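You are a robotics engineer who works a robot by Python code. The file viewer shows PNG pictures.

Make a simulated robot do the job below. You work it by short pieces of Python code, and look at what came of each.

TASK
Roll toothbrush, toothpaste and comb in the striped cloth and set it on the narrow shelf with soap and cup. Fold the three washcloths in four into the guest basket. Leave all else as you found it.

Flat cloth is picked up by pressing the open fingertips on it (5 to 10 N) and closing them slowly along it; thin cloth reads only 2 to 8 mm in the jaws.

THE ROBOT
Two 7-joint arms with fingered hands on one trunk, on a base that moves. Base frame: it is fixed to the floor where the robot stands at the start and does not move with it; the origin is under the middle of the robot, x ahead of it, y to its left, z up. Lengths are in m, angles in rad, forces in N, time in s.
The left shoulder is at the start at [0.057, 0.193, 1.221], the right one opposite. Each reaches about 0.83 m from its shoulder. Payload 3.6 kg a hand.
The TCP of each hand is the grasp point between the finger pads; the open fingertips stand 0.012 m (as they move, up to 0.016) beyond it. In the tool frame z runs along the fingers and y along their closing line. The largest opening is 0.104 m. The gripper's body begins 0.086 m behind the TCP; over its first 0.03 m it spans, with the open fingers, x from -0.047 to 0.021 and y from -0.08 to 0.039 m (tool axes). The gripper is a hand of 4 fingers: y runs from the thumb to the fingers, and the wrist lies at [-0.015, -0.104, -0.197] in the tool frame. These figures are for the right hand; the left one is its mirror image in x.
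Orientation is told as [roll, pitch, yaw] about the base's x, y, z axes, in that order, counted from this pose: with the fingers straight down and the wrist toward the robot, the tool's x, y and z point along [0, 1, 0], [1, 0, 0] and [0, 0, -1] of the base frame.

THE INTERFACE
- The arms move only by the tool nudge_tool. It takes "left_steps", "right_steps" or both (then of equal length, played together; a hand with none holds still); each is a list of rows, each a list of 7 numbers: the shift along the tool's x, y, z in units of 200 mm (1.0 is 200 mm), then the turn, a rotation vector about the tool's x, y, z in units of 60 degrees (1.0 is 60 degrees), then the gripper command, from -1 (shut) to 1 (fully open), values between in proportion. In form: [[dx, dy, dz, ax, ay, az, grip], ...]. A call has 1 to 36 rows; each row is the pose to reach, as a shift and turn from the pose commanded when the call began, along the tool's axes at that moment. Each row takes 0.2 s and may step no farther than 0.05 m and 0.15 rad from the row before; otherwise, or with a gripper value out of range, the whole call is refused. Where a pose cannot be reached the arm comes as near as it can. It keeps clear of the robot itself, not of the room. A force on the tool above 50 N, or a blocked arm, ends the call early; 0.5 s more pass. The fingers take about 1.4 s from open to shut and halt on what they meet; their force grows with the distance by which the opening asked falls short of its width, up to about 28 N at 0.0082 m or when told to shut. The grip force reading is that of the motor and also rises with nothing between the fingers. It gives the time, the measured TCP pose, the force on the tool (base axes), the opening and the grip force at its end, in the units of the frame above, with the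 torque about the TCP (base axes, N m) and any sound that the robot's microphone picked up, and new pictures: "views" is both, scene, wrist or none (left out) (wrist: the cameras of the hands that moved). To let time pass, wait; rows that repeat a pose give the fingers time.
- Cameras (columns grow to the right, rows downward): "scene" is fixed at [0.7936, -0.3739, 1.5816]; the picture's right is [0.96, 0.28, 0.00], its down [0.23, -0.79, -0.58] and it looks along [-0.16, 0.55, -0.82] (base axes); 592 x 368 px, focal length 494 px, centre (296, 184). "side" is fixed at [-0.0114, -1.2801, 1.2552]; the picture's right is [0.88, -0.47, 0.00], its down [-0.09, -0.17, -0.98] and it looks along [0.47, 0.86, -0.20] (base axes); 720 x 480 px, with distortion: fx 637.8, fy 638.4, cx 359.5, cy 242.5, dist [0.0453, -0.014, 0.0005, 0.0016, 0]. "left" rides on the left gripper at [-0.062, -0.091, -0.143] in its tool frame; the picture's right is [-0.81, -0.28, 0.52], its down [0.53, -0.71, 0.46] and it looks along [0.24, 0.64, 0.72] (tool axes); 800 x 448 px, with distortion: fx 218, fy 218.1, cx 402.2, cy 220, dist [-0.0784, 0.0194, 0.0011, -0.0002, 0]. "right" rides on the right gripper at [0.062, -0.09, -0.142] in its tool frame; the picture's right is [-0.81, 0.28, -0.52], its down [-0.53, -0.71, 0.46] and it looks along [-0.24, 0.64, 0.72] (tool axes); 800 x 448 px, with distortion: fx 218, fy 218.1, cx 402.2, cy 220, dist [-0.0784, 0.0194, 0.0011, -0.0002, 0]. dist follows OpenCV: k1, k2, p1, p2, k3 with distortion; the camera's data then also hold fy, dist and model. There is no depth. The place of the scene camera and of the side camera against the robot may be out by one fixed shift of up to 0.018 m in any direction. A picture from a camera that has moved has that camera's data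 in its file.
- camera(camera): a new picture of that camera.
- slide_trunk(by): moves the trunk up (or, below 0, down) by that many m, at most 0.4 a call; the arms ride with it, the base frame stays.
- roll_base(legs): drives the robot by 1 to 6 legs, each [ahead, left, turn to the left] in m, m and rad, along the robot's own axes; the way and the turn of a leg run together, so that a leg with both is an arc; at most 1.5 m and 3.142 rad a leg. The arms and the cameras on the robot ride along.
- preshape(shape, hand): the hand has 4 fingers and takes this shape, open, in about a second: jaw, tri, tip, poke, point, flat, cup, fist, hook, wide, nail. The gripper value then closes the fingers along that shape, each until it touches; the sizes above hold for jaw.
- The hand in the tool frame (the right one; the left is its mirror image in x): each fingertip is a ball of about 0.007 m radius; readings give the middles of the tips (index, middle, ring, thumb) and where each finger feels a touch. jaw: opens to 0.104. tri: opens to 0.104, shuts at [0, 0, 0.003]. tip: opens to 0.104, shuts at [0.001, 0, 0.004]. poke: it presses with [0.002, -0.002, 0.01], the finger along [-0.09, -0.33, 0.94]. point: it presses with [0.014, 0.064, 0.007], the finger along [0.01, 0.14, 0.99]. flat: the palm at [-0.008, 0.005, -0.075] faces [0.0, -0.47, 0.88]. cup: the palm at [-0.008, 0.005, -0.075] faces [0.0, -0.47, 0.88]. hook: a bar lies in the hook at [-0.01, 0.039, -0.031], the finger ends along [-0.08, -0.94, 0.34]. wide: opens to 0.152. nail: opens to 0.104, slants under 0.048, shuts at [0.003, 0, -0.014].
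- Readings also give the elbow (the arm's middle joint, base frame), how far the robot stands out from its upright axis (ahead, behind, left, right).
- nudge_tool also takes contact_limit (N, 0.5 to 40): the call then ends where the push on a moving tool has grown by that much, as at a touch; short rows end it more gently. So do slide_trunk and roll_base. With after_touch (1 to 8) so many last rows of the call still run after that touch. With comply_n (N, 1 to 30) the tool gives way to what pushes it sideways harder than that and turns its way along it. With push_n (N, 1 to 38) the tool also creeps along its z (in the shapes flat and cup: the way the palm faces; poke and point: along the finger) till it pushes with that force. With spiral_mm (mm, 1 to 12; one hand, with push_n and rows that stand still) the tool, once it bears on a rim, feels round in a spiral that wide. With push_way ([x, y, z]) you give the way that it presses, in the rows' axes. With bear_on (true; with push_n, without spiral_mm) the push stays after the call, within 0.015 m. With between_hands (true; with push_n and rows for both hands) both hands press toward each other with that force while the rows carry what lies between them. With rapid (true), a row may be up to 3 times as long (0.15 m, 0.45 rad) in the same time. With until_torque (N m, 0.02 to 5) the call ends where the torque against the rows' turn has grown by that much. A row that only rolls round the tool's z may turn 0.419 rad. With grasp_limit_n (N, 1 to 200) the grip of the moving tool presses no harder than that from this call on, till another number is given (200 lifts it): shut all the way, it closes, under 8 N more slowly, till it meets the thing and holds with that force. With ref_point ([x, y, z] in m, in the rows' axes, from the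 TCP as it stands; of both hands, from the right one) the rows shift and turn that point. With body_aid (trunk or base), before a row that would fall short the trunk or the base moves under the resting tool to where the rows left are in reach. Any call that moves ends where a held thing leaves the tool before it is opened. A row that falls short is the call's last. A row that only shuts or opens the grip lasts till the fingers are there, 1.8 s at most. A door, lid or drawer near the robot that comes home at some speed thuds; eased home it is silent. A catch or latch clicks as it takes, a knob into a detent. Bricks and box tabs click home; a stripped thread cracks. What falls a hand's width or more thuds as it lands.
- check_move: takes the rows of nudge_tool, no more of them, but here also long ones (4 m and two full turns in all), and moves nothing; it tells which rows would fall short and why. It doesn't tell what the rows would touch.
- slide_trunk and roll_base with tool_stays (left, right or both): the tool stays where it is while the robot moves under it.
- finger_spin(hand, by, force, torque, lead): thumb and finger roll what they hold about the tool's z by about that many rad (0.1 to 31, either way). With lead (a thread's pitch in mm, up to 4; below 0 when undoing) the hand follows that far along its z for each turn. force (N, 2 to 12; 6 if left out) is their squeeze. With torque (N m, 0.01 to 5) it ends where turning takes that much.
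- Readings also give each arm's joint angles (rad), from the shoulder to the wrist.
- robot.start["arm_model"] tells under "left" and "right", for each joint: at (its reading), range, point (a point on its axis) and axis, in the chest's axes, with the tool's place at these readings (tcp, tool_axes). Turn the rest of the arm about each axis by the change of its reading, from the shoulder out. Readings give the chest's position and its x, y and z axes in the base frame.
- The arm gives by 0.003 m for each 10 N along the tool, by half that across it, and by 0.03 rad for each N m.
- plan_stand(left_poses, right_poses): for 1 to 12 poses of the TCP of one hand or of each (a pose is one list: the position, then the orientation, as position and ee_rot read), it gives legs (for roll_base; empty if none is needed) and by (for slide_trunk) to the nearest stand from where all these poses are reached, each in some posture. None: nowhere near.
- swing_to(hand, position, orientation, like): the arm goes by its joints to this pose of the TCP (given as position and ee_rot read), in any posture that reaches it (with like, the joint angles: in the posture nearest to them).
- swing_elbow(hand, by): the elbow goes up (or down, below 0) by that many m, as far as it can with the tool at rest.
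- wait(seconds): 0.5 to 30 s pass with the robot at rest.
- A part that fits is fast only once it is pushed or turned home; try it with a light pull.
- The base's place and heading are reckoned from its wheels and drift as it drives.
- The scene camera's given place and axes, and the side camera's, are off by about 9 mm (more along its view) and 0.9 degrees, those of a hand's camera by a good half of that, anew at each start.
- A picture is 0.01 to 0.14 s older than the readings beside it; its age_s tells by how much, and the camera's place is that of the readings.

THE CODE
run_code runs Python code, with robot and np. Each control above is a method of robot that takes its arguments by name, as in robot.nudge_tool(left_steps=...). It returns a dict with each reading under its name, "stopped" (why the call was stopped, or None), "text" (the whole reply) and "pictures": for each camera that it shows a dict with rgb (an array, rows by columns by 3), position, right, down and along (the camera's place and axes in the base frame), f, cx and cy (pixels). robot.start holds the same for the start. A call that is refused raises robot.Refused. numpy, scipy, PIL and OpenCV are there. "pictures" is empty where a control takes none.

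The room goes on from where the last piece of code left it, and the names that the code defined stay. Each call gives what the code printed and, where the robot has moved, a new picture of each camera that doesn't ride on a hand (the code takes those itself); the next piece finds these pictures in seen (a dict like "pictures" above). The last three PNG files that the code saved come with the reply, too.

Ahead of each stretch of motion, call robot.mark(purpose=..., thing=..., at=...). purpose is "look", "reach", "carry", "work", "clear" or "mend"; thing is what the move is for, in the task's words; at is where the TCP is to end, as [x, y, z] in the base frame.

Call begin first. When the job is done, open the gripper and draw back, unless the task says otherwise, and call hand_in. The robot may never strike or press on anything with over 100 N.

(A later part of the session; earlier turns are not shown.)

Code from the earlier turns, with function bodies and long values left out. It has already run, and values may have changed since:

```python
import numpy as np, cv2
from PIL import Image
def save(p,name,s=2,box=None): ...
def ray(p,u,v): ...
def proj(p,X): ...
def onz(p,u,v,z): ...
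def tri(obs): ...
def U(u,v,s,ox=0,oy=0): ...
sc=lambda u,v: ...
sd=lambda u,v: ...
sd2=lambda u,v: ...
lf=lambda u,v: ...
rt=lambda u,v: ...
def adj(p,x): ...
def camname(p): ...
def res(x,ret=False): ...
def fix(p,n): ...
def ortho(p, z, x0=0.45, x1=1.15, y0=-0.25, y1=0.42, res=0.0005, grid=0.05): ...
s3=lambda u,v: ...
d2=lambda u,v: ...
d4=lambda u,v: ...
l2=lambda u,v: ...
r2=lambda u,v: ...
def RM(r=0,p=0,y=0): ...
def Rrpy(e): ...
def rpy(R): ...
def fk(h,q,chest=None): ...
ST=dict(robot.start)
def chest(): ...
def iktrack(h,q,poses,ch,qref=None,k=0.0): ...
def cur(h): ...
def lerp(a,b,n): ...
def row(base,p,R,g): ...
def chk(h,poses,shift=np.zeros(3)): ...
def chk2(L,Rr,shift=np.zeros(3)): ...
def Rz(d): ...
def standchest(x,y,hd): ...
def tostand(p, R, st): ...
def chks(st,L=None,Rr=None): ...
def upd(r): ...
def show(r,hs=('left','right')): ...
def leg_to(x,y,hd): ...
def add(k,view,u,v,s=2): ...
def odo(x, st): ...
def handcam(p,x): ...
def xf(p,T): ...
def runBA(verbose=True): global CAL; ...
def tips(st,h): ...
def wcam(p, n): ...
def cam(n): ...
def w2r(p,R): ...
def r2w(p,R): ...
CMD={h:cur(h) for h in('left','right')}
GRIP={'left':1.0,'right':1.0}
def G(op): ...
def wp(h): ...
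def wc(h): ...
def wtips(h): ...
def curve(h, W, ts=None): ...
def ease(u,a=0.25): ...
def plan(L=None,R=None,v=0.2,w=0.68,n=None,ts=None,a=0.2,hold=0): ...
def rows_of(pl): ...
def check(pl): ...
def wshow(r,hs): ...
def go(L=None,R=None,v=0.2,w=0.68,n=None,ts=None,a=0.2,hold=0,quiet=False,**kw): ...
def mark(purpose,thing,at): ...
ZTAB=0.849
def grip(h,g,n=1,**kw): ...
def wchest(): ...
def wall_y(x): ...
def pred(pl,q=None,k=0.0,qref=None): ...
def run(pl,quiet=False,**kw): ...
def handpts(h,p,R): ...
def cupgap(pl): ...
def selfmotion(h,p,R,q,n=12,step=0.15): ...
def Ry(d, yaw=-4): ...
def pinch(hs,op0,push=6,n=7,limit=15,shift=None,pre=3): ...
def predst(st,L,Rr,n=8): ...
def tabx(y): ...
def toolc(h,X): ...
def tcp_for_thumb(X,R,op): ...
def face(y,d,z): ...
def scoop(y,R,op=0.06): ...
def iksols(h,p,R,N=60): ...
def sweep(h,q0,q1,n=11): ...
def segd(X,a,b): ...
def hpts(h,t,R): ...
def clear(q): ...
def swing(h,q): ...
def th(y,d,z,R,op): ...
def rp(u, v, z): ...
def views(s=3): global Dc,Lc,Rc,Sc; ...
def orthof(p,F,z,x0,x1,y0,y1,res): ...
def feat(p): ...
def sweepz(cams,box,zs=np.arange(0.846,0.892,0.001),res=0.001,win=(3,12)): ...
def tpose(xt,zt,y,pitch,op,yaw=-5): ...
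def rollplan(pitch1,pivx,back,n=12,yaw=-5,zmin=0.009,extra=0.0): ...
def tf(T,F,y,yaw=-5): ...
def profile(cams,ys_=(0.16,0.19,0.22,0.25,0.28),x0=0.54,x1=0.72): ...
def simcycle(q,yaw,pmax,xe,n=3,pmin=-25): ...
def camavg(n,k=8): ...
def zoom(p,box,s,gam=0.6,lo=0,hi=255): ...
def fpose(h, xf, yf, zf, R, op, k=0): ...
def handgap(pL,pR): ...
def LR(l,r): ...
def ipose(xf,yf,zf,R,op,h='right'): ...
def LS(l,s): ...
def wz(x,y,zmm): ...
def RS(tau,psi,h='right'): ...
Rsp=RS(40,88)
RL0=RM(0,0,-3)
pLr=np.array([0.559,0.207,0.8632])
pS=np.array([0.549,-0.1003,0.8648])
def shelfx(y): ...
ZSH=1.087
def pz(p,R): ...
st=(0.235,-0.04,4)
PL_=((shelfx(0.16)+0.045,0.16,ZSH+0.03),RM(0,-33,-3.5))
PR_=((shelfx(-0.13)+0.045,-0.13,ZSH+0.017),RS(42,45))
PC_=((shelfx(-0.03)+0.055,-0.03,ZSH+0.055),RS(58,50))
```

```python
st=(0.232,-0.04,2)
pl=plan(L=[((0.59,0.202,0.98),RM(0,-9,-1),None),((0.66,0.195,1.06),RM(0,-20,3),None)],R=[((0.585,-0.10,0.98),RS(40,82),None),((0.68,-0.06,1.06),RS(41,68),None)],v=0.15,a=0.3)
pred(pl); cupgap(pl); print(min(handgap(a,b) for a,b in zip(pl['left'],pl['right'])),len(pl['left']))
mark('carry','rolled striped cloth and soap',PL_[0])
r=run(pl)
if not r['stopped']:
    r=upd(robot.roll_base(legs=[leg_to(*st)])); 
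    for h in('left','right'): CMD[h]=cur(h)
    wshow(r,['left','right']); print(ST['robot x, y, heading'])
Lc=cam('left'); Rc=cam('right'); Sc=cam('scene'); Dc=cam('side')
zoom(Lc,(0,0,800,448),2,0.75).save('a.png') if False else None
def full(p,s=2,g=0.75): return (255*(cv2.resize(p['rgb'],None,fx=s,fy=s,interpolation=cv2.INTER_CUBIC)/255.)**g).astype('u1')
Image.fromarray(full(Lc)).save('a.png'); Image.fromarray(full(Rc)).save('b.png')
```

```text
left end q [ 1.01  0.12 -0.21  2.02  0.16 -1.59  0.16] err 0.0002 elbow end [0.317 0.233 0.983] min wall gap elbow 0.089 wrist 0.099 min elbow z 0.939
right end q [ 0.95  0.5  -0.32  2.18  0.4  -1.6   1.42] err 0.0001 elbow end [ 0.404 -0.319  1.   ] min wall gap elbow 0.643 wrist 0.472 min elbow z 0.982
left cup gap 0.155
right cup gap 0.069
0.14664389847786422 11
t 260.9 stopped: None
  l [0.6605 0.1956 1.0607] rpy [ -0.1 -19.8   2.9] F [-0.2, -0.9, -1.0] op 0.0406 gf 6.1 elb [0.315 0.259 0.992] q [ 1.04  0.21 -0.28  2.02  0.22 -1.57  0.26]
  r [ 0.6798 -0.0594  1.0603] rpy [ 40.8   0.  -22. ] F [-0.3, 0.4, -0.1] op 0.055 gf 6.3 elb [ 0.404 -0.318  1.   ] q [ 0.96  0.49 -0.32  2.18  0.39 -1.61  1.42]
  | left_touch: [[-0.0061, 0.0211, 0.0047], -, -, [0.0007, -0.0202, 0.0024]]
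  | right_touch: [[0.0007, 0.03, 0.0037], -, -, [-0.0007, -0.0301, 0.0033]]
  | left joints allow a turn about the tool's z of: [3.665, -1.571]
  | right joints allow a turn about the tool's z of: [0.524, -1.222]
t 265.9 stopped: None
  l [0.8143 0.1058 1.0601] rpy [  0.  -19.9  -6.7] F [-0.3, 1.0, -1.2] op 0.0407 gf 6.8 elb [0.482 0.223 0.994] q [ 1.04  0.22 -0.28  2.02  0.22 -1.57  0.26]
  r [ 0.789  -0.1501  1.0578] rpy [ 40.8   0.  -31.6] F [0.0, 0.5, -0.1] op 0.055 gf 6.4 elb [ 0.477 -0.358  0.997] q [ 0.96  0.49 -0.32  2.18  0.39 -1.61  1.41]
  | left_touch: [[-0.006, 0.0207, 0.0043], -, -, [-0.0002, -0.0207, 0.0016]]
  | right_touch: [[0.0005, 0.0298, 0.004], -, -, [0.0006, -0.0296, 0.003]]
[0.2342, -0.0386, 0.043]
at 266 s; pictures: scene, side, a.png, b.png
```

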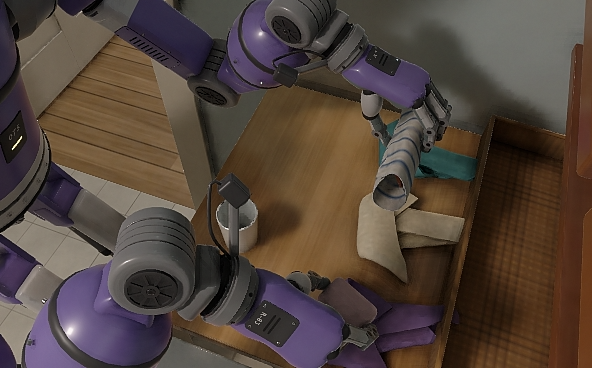

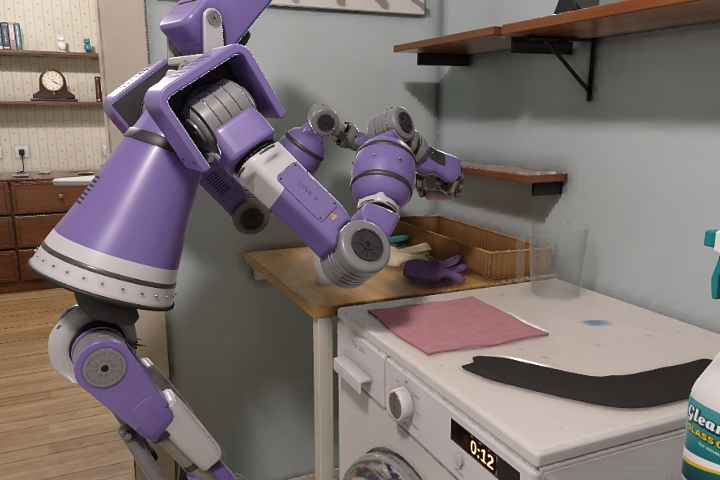

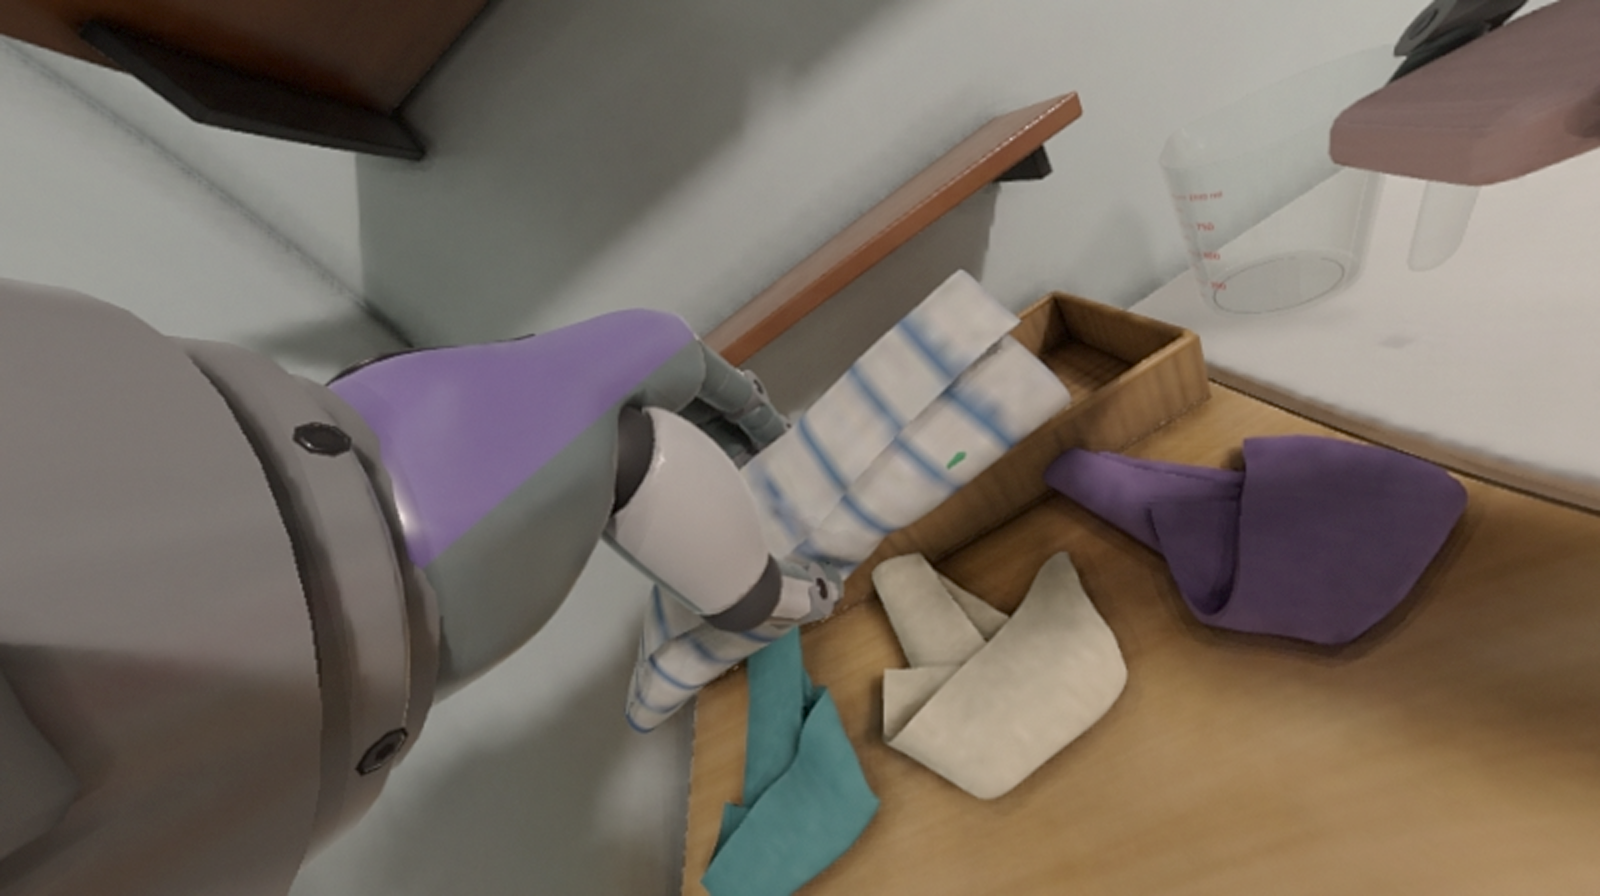

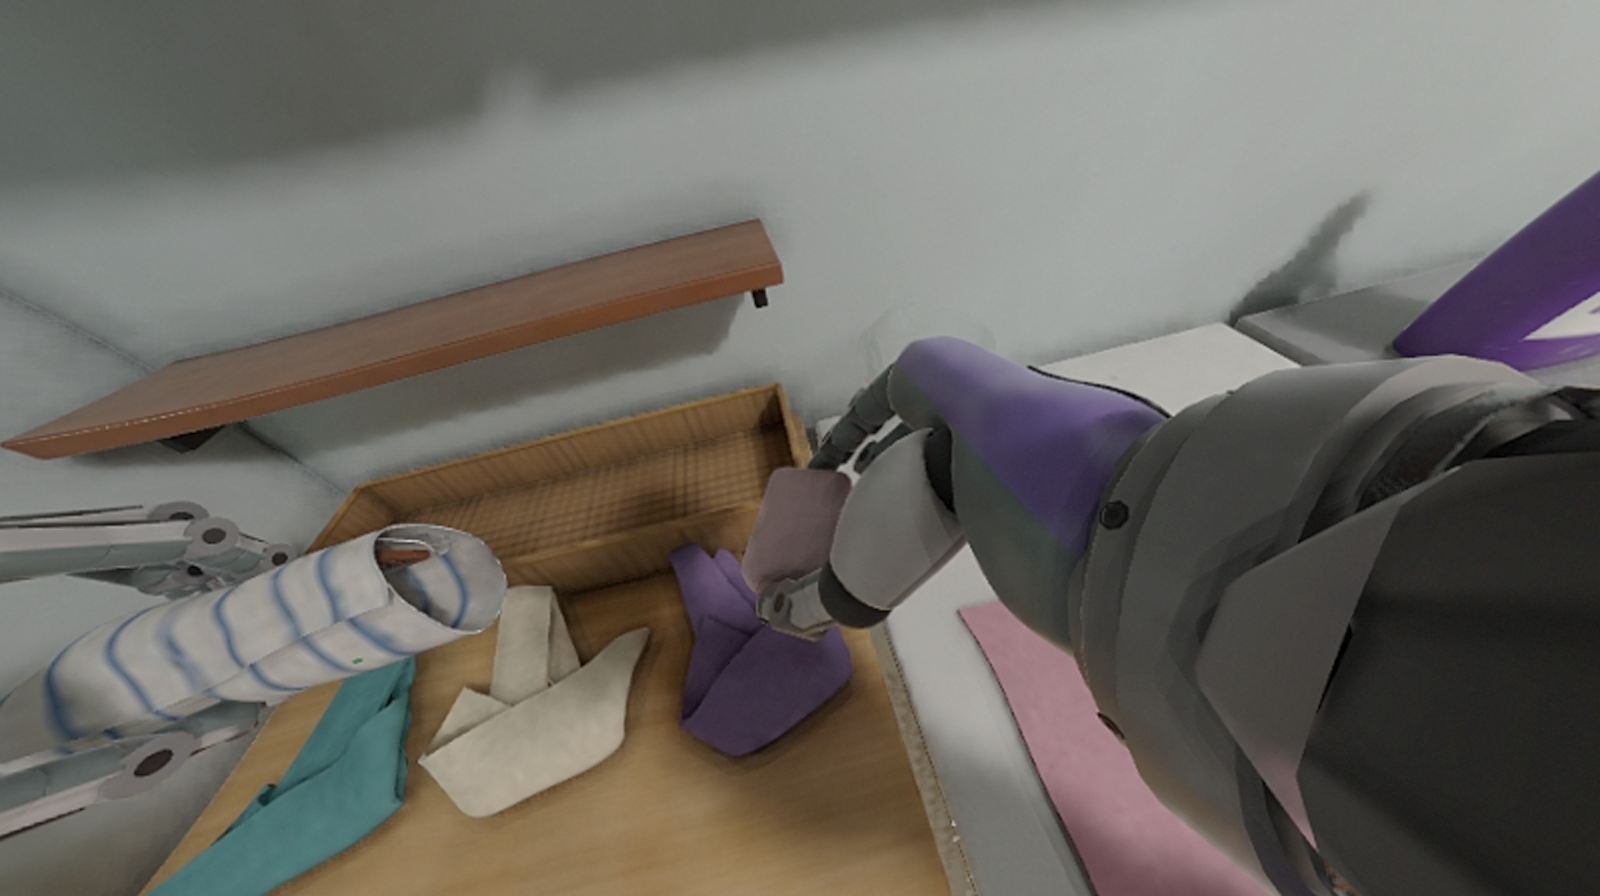

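```python
W0=dict(L=Lc,R=Rc,S=Sc,D=Dc)
O=CAL['out']
for n,uvL,uvR in (('shelfFR',(1076,92),(781,263)),('baskFR',(1199,334),None),('baskBR',(1056,292),(778,383)),('shelfFL',None,(0,444)),('baskBL',None,(357,486))):
    P=O[n][0]; print(n,P.round(4),'L',(proj(Lc,P[None])[0]*2+0.5).round(0),uvL,'R',(proj(Rc,P[None])[0]*2+0.5).round(0),uvR)
def u2(u,v): return ((u-0.5)/2,(v-0.5)/2)
for n,a,b in (('shelfFR',(1076,92),(781,263)),('shelfBR',(997,117),(759,219)),('baskBR',(1056,292),(778,383)),('green',(957,460),(358,660))):
    print(n,tri([(Lc,*u2(*a)),(Rc,*u2(*b))]))
for b in ((759,219),(178,360),(0,444),(400,352),(400,306)): print(b,onz(Rc,*u2(*b),ZSH).round(4))
```

```text
shelfFR [ 1.0039 -0.1876  1.0863] L [1063.  101.] (1076, 92) R [772. 262.] (781, 263)
baskFR [ 0.9172 -0.1689  0.9188] L [1198.  332.] (1199, 334) R [810. 493.] None
baskBR [ 1.0861 -0.1828  0.9127] L [1057.  292.] (1056, 292) R [781. 384.] (778, 383)
shelfFL [1.0296 0.3481 1.0879] L [526. 509.] None R [  6. 446.] (0, 444)
baskBL [1.1273 0.3268 0.9135] L [684. 539.] None R [360. 487.] (357, 486)
shelfFR (array([ 0.99687153, -0.19286067,  1.08709694]), [0.2, 0.2])
shelfBR (array([ 1.09892936, -0.19721458,  1.08919586]), [0.5, 0.5])
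baskBR (array([ 1.08294276, -0.17935426,  0.91612368]), [1.3, 1.3])
green (array([0.79084786, 0.04390302, 1.06140105]), [0.4, 0.4])
(759, 219) [ 1.108  -0.1983  1.087 ]
(178, 360) [1.1517 0.3529 1.087 ]
(0, 444) [1.0378 0.3596 1.087 ]
(400, 352) [1.0297 0.1019 1.087 ]
(400, 306) [1.1404 0.1479 1.087 ]
at 266 s; pictures: none, as the robot has not moved
```

```python
def shelfx(y): return 0.998+0.072*(y+0.193)
RLs=RM(0,-31,-4); pLs=np.array([shelfx(0.15)+0.047,0.15,ZSH+0.031]); RRs=RS(41,45); pRs=np.array([shelfx(-0.14)+0.047,-0.14,ZSH+0.019])
WL=[((0.93,0.155,1.15),RM(0,-28,-4),None),((1.04,0.178,1.162),RLs,None),((pLs[0],0.172,1.15),RLs,None),(pLs,RLs,None)]
WR=[((0.91,-0.145,1.122),RS(41,50),None),((1.02,-0.14,1.128),RRs,None),(pRs+[0,0,0.016],RRs,None),(pRs,RRs,None)]
pl=plan(L=WL,R=WR,ts=[0.33,0.62,0.76,1],n=20,a=0.2)
o=pred(pl); print(min(handgap(a,b) for a,b in zip(pl['left'],pl['right'])))
for h in o: print(h,'max wrist z %.3f'%max(x[2][5][2] for x in o[h]))
c=check(pl); print(c)
```

```text
left end q [ 1.79  0.04 -0.24  0.43  0.33 -0.62 -0.08] err 0.0002 elbow end [0.593 0.178 1.194] min wall gap elbow 0.085 wrist 0.093 min elbow z 0.993
right end q [ 1.7   0.11 -0.47  0.75  0.2  -1.08  1.35] err 0.0000 elbow end [ 0.606 -0.231  1.161] min wall gap elbow 0.541 wrist 0.463 min elbow z 0.999
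0.14763208567653857
left max wrist z 1.277
right max wrist z 1.267
check 20 rows: every row is in reach
True
at 266 s; pictures: scene, side
```

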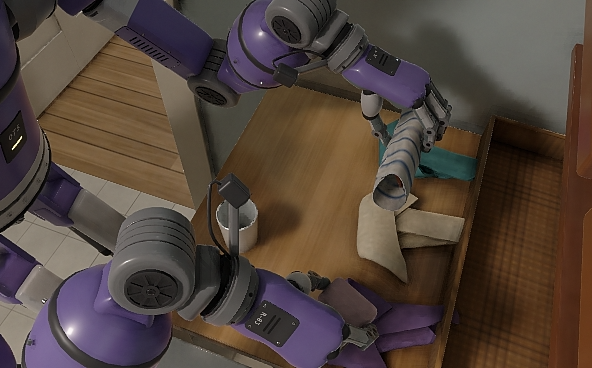

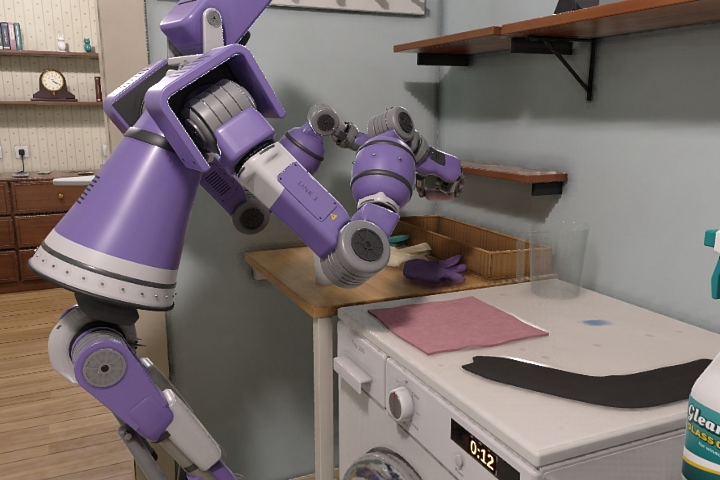

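```python
for yy in (0.225,0.24,0.25):
    a=onz(Lc,*u2(640,730),1.0); c0=Lc['position']; t=(yy-c0[1])/(a[1]-c0[1]); P=c0+t*(a-c0); print(P.round(3))
droop=wp('left')[0][2]-P[2]; print(droop)
assert droop<0.066
r=run(pl); print(wtips('left').round(4))
Lc=cam('left'); Rc=cam('right'); Sc=cam('scene'); Dc=cam('side')
Image.fromarray(full(Lc)).save('a.png'); Image.fromarray(full(Rc)).save('b.png')
def sidec(box=(390,110,590,230),s=6): return (255*(cv2.resize(Dc['rgb'][box[1]:box[3],box[0]:box[2]],None,fx=s,fy=s,interpolation=cv2.INTER_CUBIC)/255.)**0.75).astype('u1')
Image.fromarray(sidec()).save('c.png')
```

```text
[0.801 0.225 1.025]
[0.812 0.24  1.012]
[0.82  0.25  1.004]
0.05598701579691201
t 270.3 stopped: None
  l [1.0692 0.149  1.1187] rpy [  0.1 -31.1  -4.1] F [0.3, 0.2, -1.1] op 0.0407 gf 6.5 elb [0.595 0.185 1.192] q [ 1.79  0.06 -0.36  0.45  0.4  -0.62 -0.02]
  r [ 1.0508 -0.1391  1.1074] rpy [ 41.   -0.1 -45. ] F [0.1, 0.2, -0.3] op 0.0549 gf 5.9 elb [ 0.607 -0.229  1.164] q [ 1.7   0.09 -0.44  0.73  0.18 -1.08  1.33]
  | left_touch: [[-0.0058, 0.0216, 0.005], -, -, [0.0003, -0.021, 0.0023]]
  | right_touch: [[-0.0003, 0.0297, 0.0047], -, -, [-0.0006, -0.0294, 0.0026]]
  | left joints allow a turn about the tool's z of: [0.0, -0.524]
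  | right joints allow a turn about the tool's z of: [0.175, -0.873]
[[1.0942 0.1413 1.1289]
 [1.0964 0.1581 1.13  ]
 [1.0932 0.1745 1.1319]
 [1.0486 0.1505 1.1022]]
at 270 s; pictures: scene, side, a.png, b.png, c.png
```

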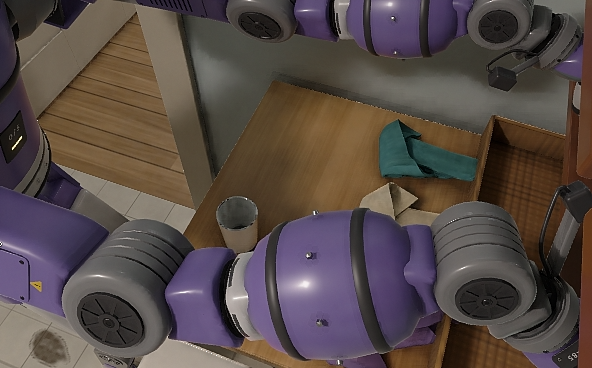

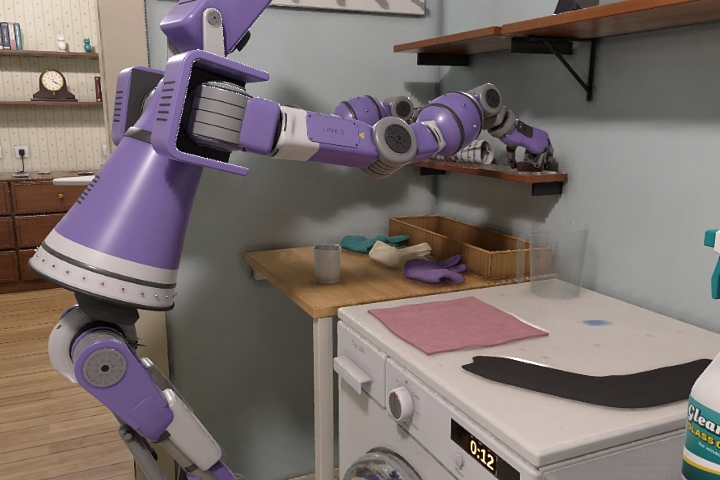

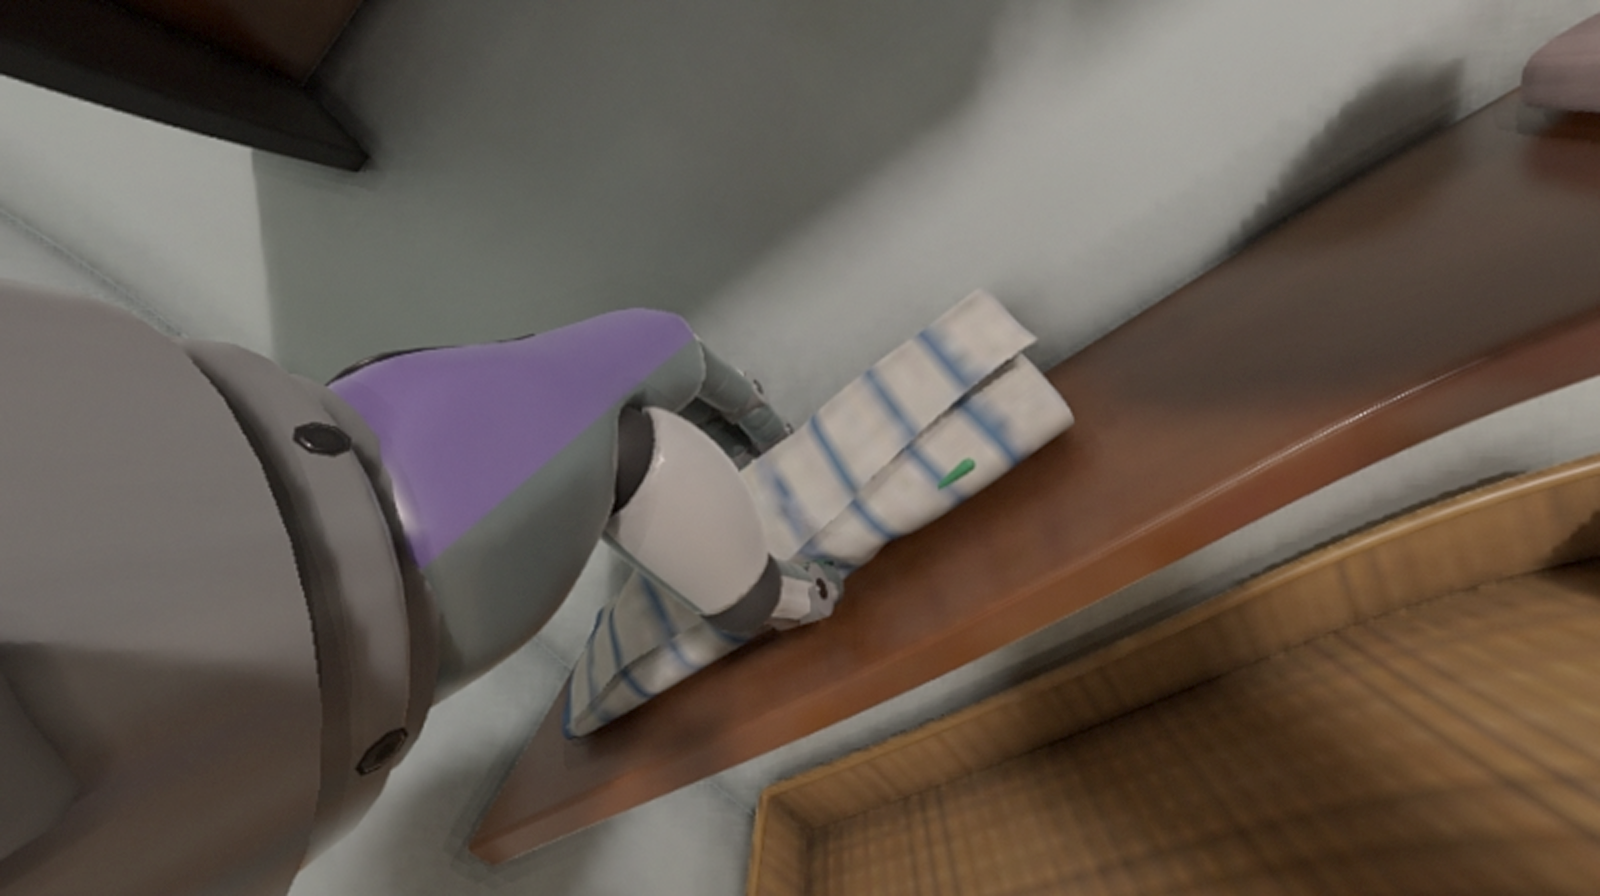

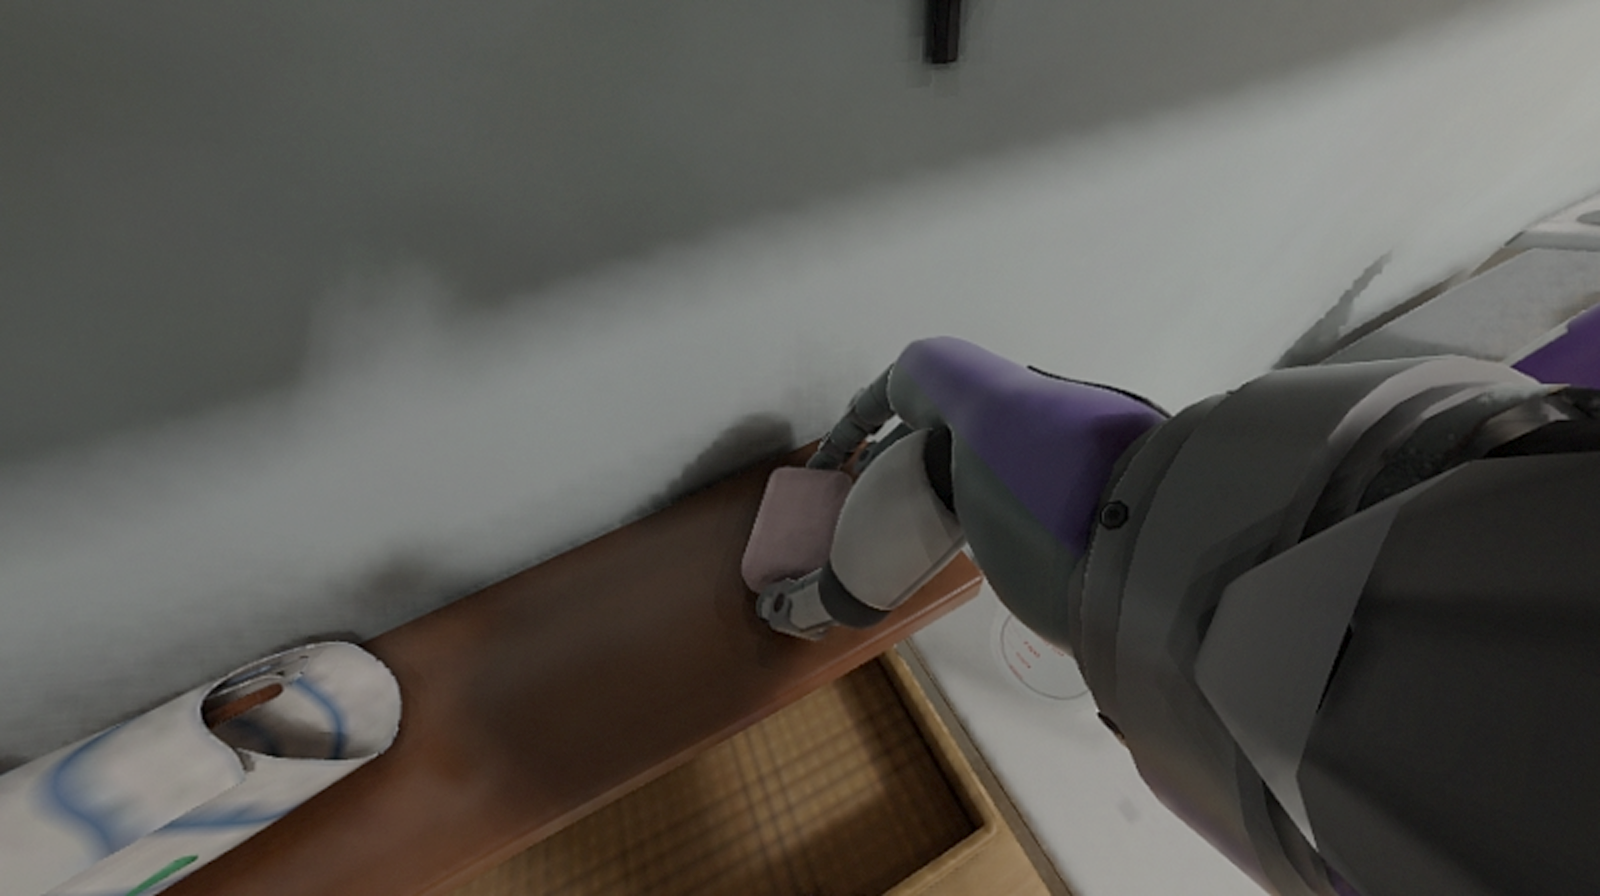

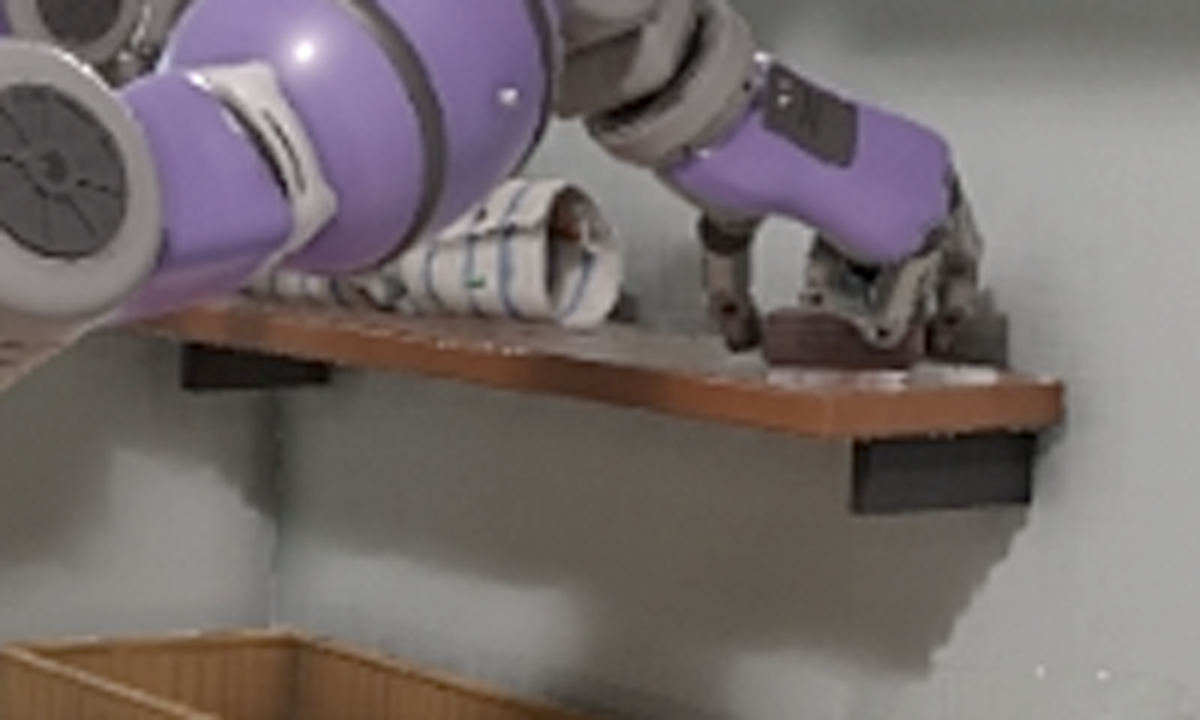

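```python
pL1=pLs+[-0.002,0,-0.0045]; pR1=pRs+[0,0,-0.0038]
pl={'left':[(pLs+[-0.001,0,-0.003],RLs,GRIP['left']),(pL1,RLs,GRIP['left'])],'right':[(pRs+[0,0,-0.0025],RRs,GRIP['right']),(pR1,RRs,GRIP['right'])]}
for o_,q_ in zip((0.044,0.049,0.055,0.062,0.069,0.074),(0.057,0.061,0.066,0.072,0.078,0.08)):
    pl['left'].append((pL1+[0,0,(o_-0.041)/2*0.5],RLs,G(o_))); pl['right'].append((pR1,RRs,G(q_)))
r=run(pl)
if not r['stopped']:
    mark('clear','rolled striped cloth and soap',(0.95,0.15,1.165))
    pL2=wc('left')[0]
    r=go(L=[(pL2+[-0.008,0,0.026],RLs,G(0.08)),((0.97,0.15,1.165),RM(0,-33,-4),G(0.085))],R=[(pR1+[-0.004,-0.002,0.03],RRs,G(0.08)),((0.96,-0.13,1.14),RS(45,46),G(0.085))],ts=[0.45,1],n=7)
Lc=cam('left'); Rc=cam('right'); Sc=cam('scene'); Dc=cam('side')
Image.fromarray(full(Lc)).save('a.png'); Image.fromarray(full(Rc)).save('b.png'); Image.fromarray(sidec()).save('c.png')
```

```text
t 272.3 stopped: None
  l [1.0661 0.1489 1.126 ] rpy [  0.  -31.1  -4.1] F [2.9, -0.1, 5.9] op 0.0755 gf 0.1 elb [0.592 0.185 1.188] q [ 1.78  0.08 -0.36  0.51  0.39 -0.66 -0.01]
  r [ 1.0485 -0.1403  1.1023] rpy [ 41.   -0.1 -45. ] F [0.3, 0.0, 0.7] op 0.0824 gf 0.1 elb [ 0.606 -0.231  1.158] q [ 1.68  0.1  -0.44  0.76  0.17 -1.09  1.34]
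  | left_touch: [-, -, -, [-0.0035, -0.0517, 0.011]]
  | left joints allow a turn about the tool's z of: [0.0, -0.524]
  | right joints allow a turn about the tool's z of: [0.349, -0.873]
t 274.2 stopped: None
  l [0.9677 0.1503 1.1665] rpy [  0.  -33.2  -3.8] F [-1.2, 0.2, -0.4] op 0.0866 gf 0.0 elb [0.555 0.24  1.096] q [ 1.46  0.26 -0.35  1.41  0.31 -1.13  0.23]
  r [ 0.959  -0.1288  1.1399] rpy [ 45.   -0.2 -44.2] F [0.2, -0.1, 0.3] op 0.0864 gf 0.1 elb [ 0.581 -0.273  1.091] q [ 1.44  0.24 -0.43  1.46  0.2  -1.46  1.46]
  | left joints allow a turn about the tool's z of: [1.222, -1.745]
  | right joints allow a turn about the tool's z of: [1.222, -1.222]
at 274 s; pictures: scene, side, a.png, b.png, c.png
```

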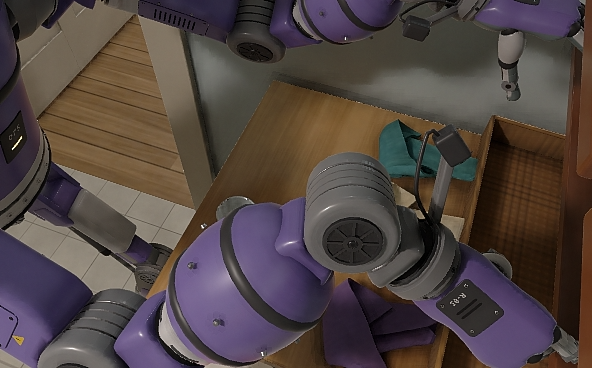

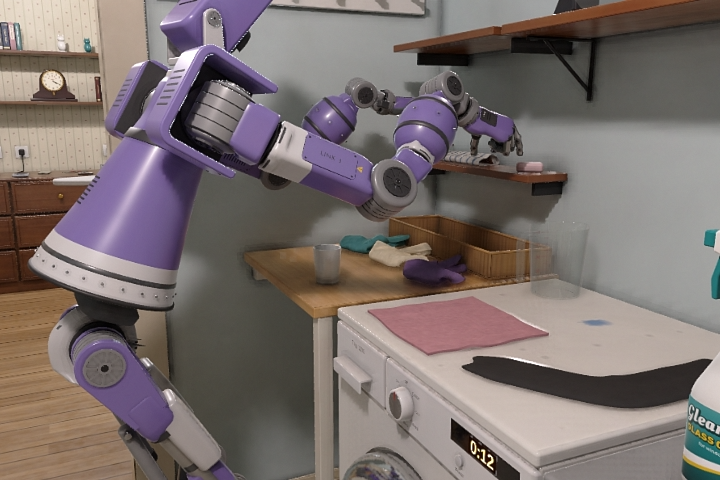

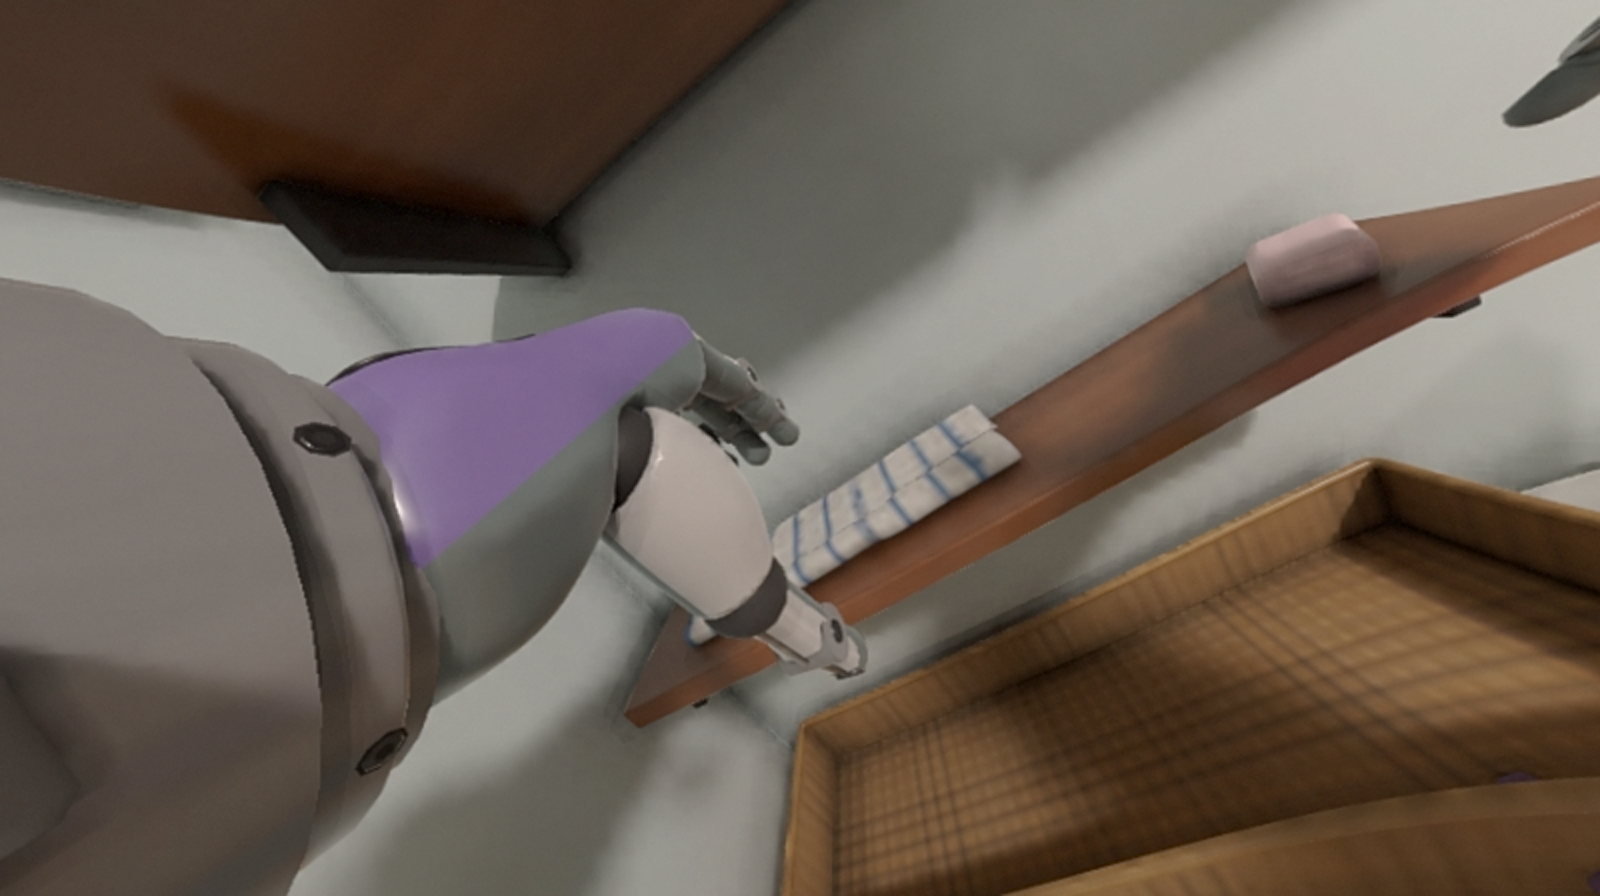

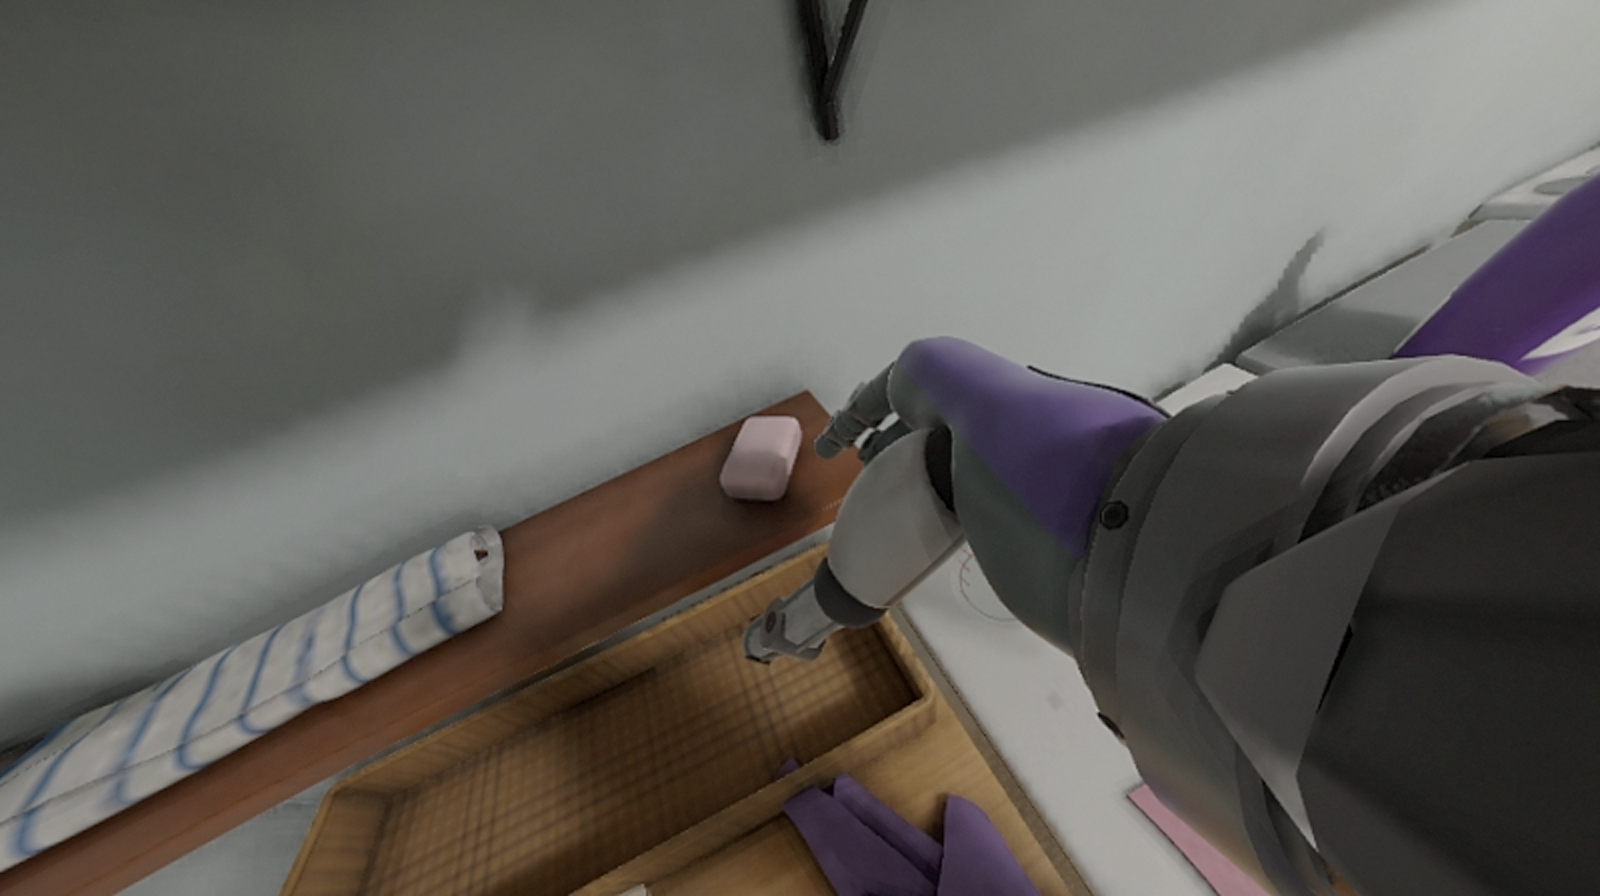

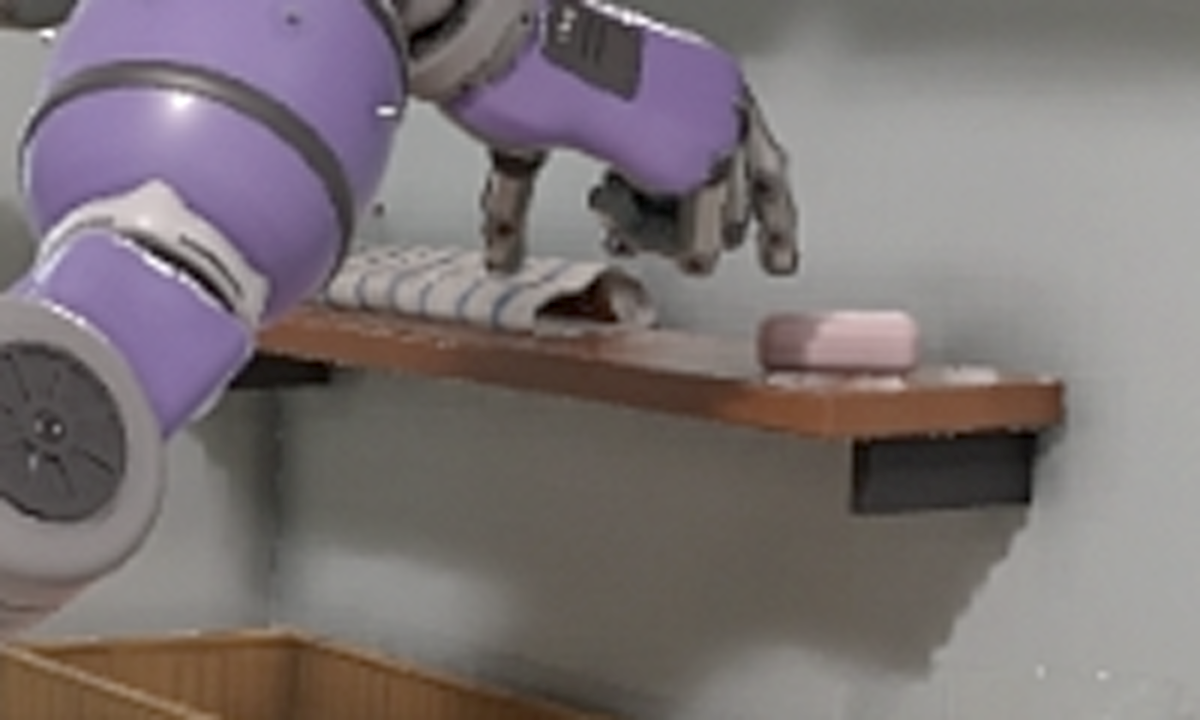

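```python
A=ortho(W0['L'],ZTAB+0.02,0.73,0.98,-0.19,0.38,0.0004,0.05); B=ortho(W0['R'],ZTAB+0.02,0.73,0.98,-0.19,0.38,0.0004,0.05)
Image.fromarray(np.vstack([A,B])).save('a.png')
def crop(p,box,s,g=0.7,lo=0,hi=255):
    im=cv2.resize(p['rgb'][box[1]:box[3],box[0]:box[2]],None,fx=s,fy=s,interpolation=cv2.INTER_CUBIC).astype(float)
    return (255*np.clip((im-lo)/(hi-lo),0,1)**g).astype('u1')
Image.fromarray(crop(CAL['C']['s0'],(300,100,500,368),5,0.6)).save('b.png')
Image.fromarray(np.vstack([crop(W0['L'],(340,200,750,448),3.5,0.55)[:,:1430],crop(W0['R'],(50,255,460,448),3.5,0.55)[:,:1430]])).save('c.png')
```

```text
at 274 s; pictures: a.png, b.png, c.png
```

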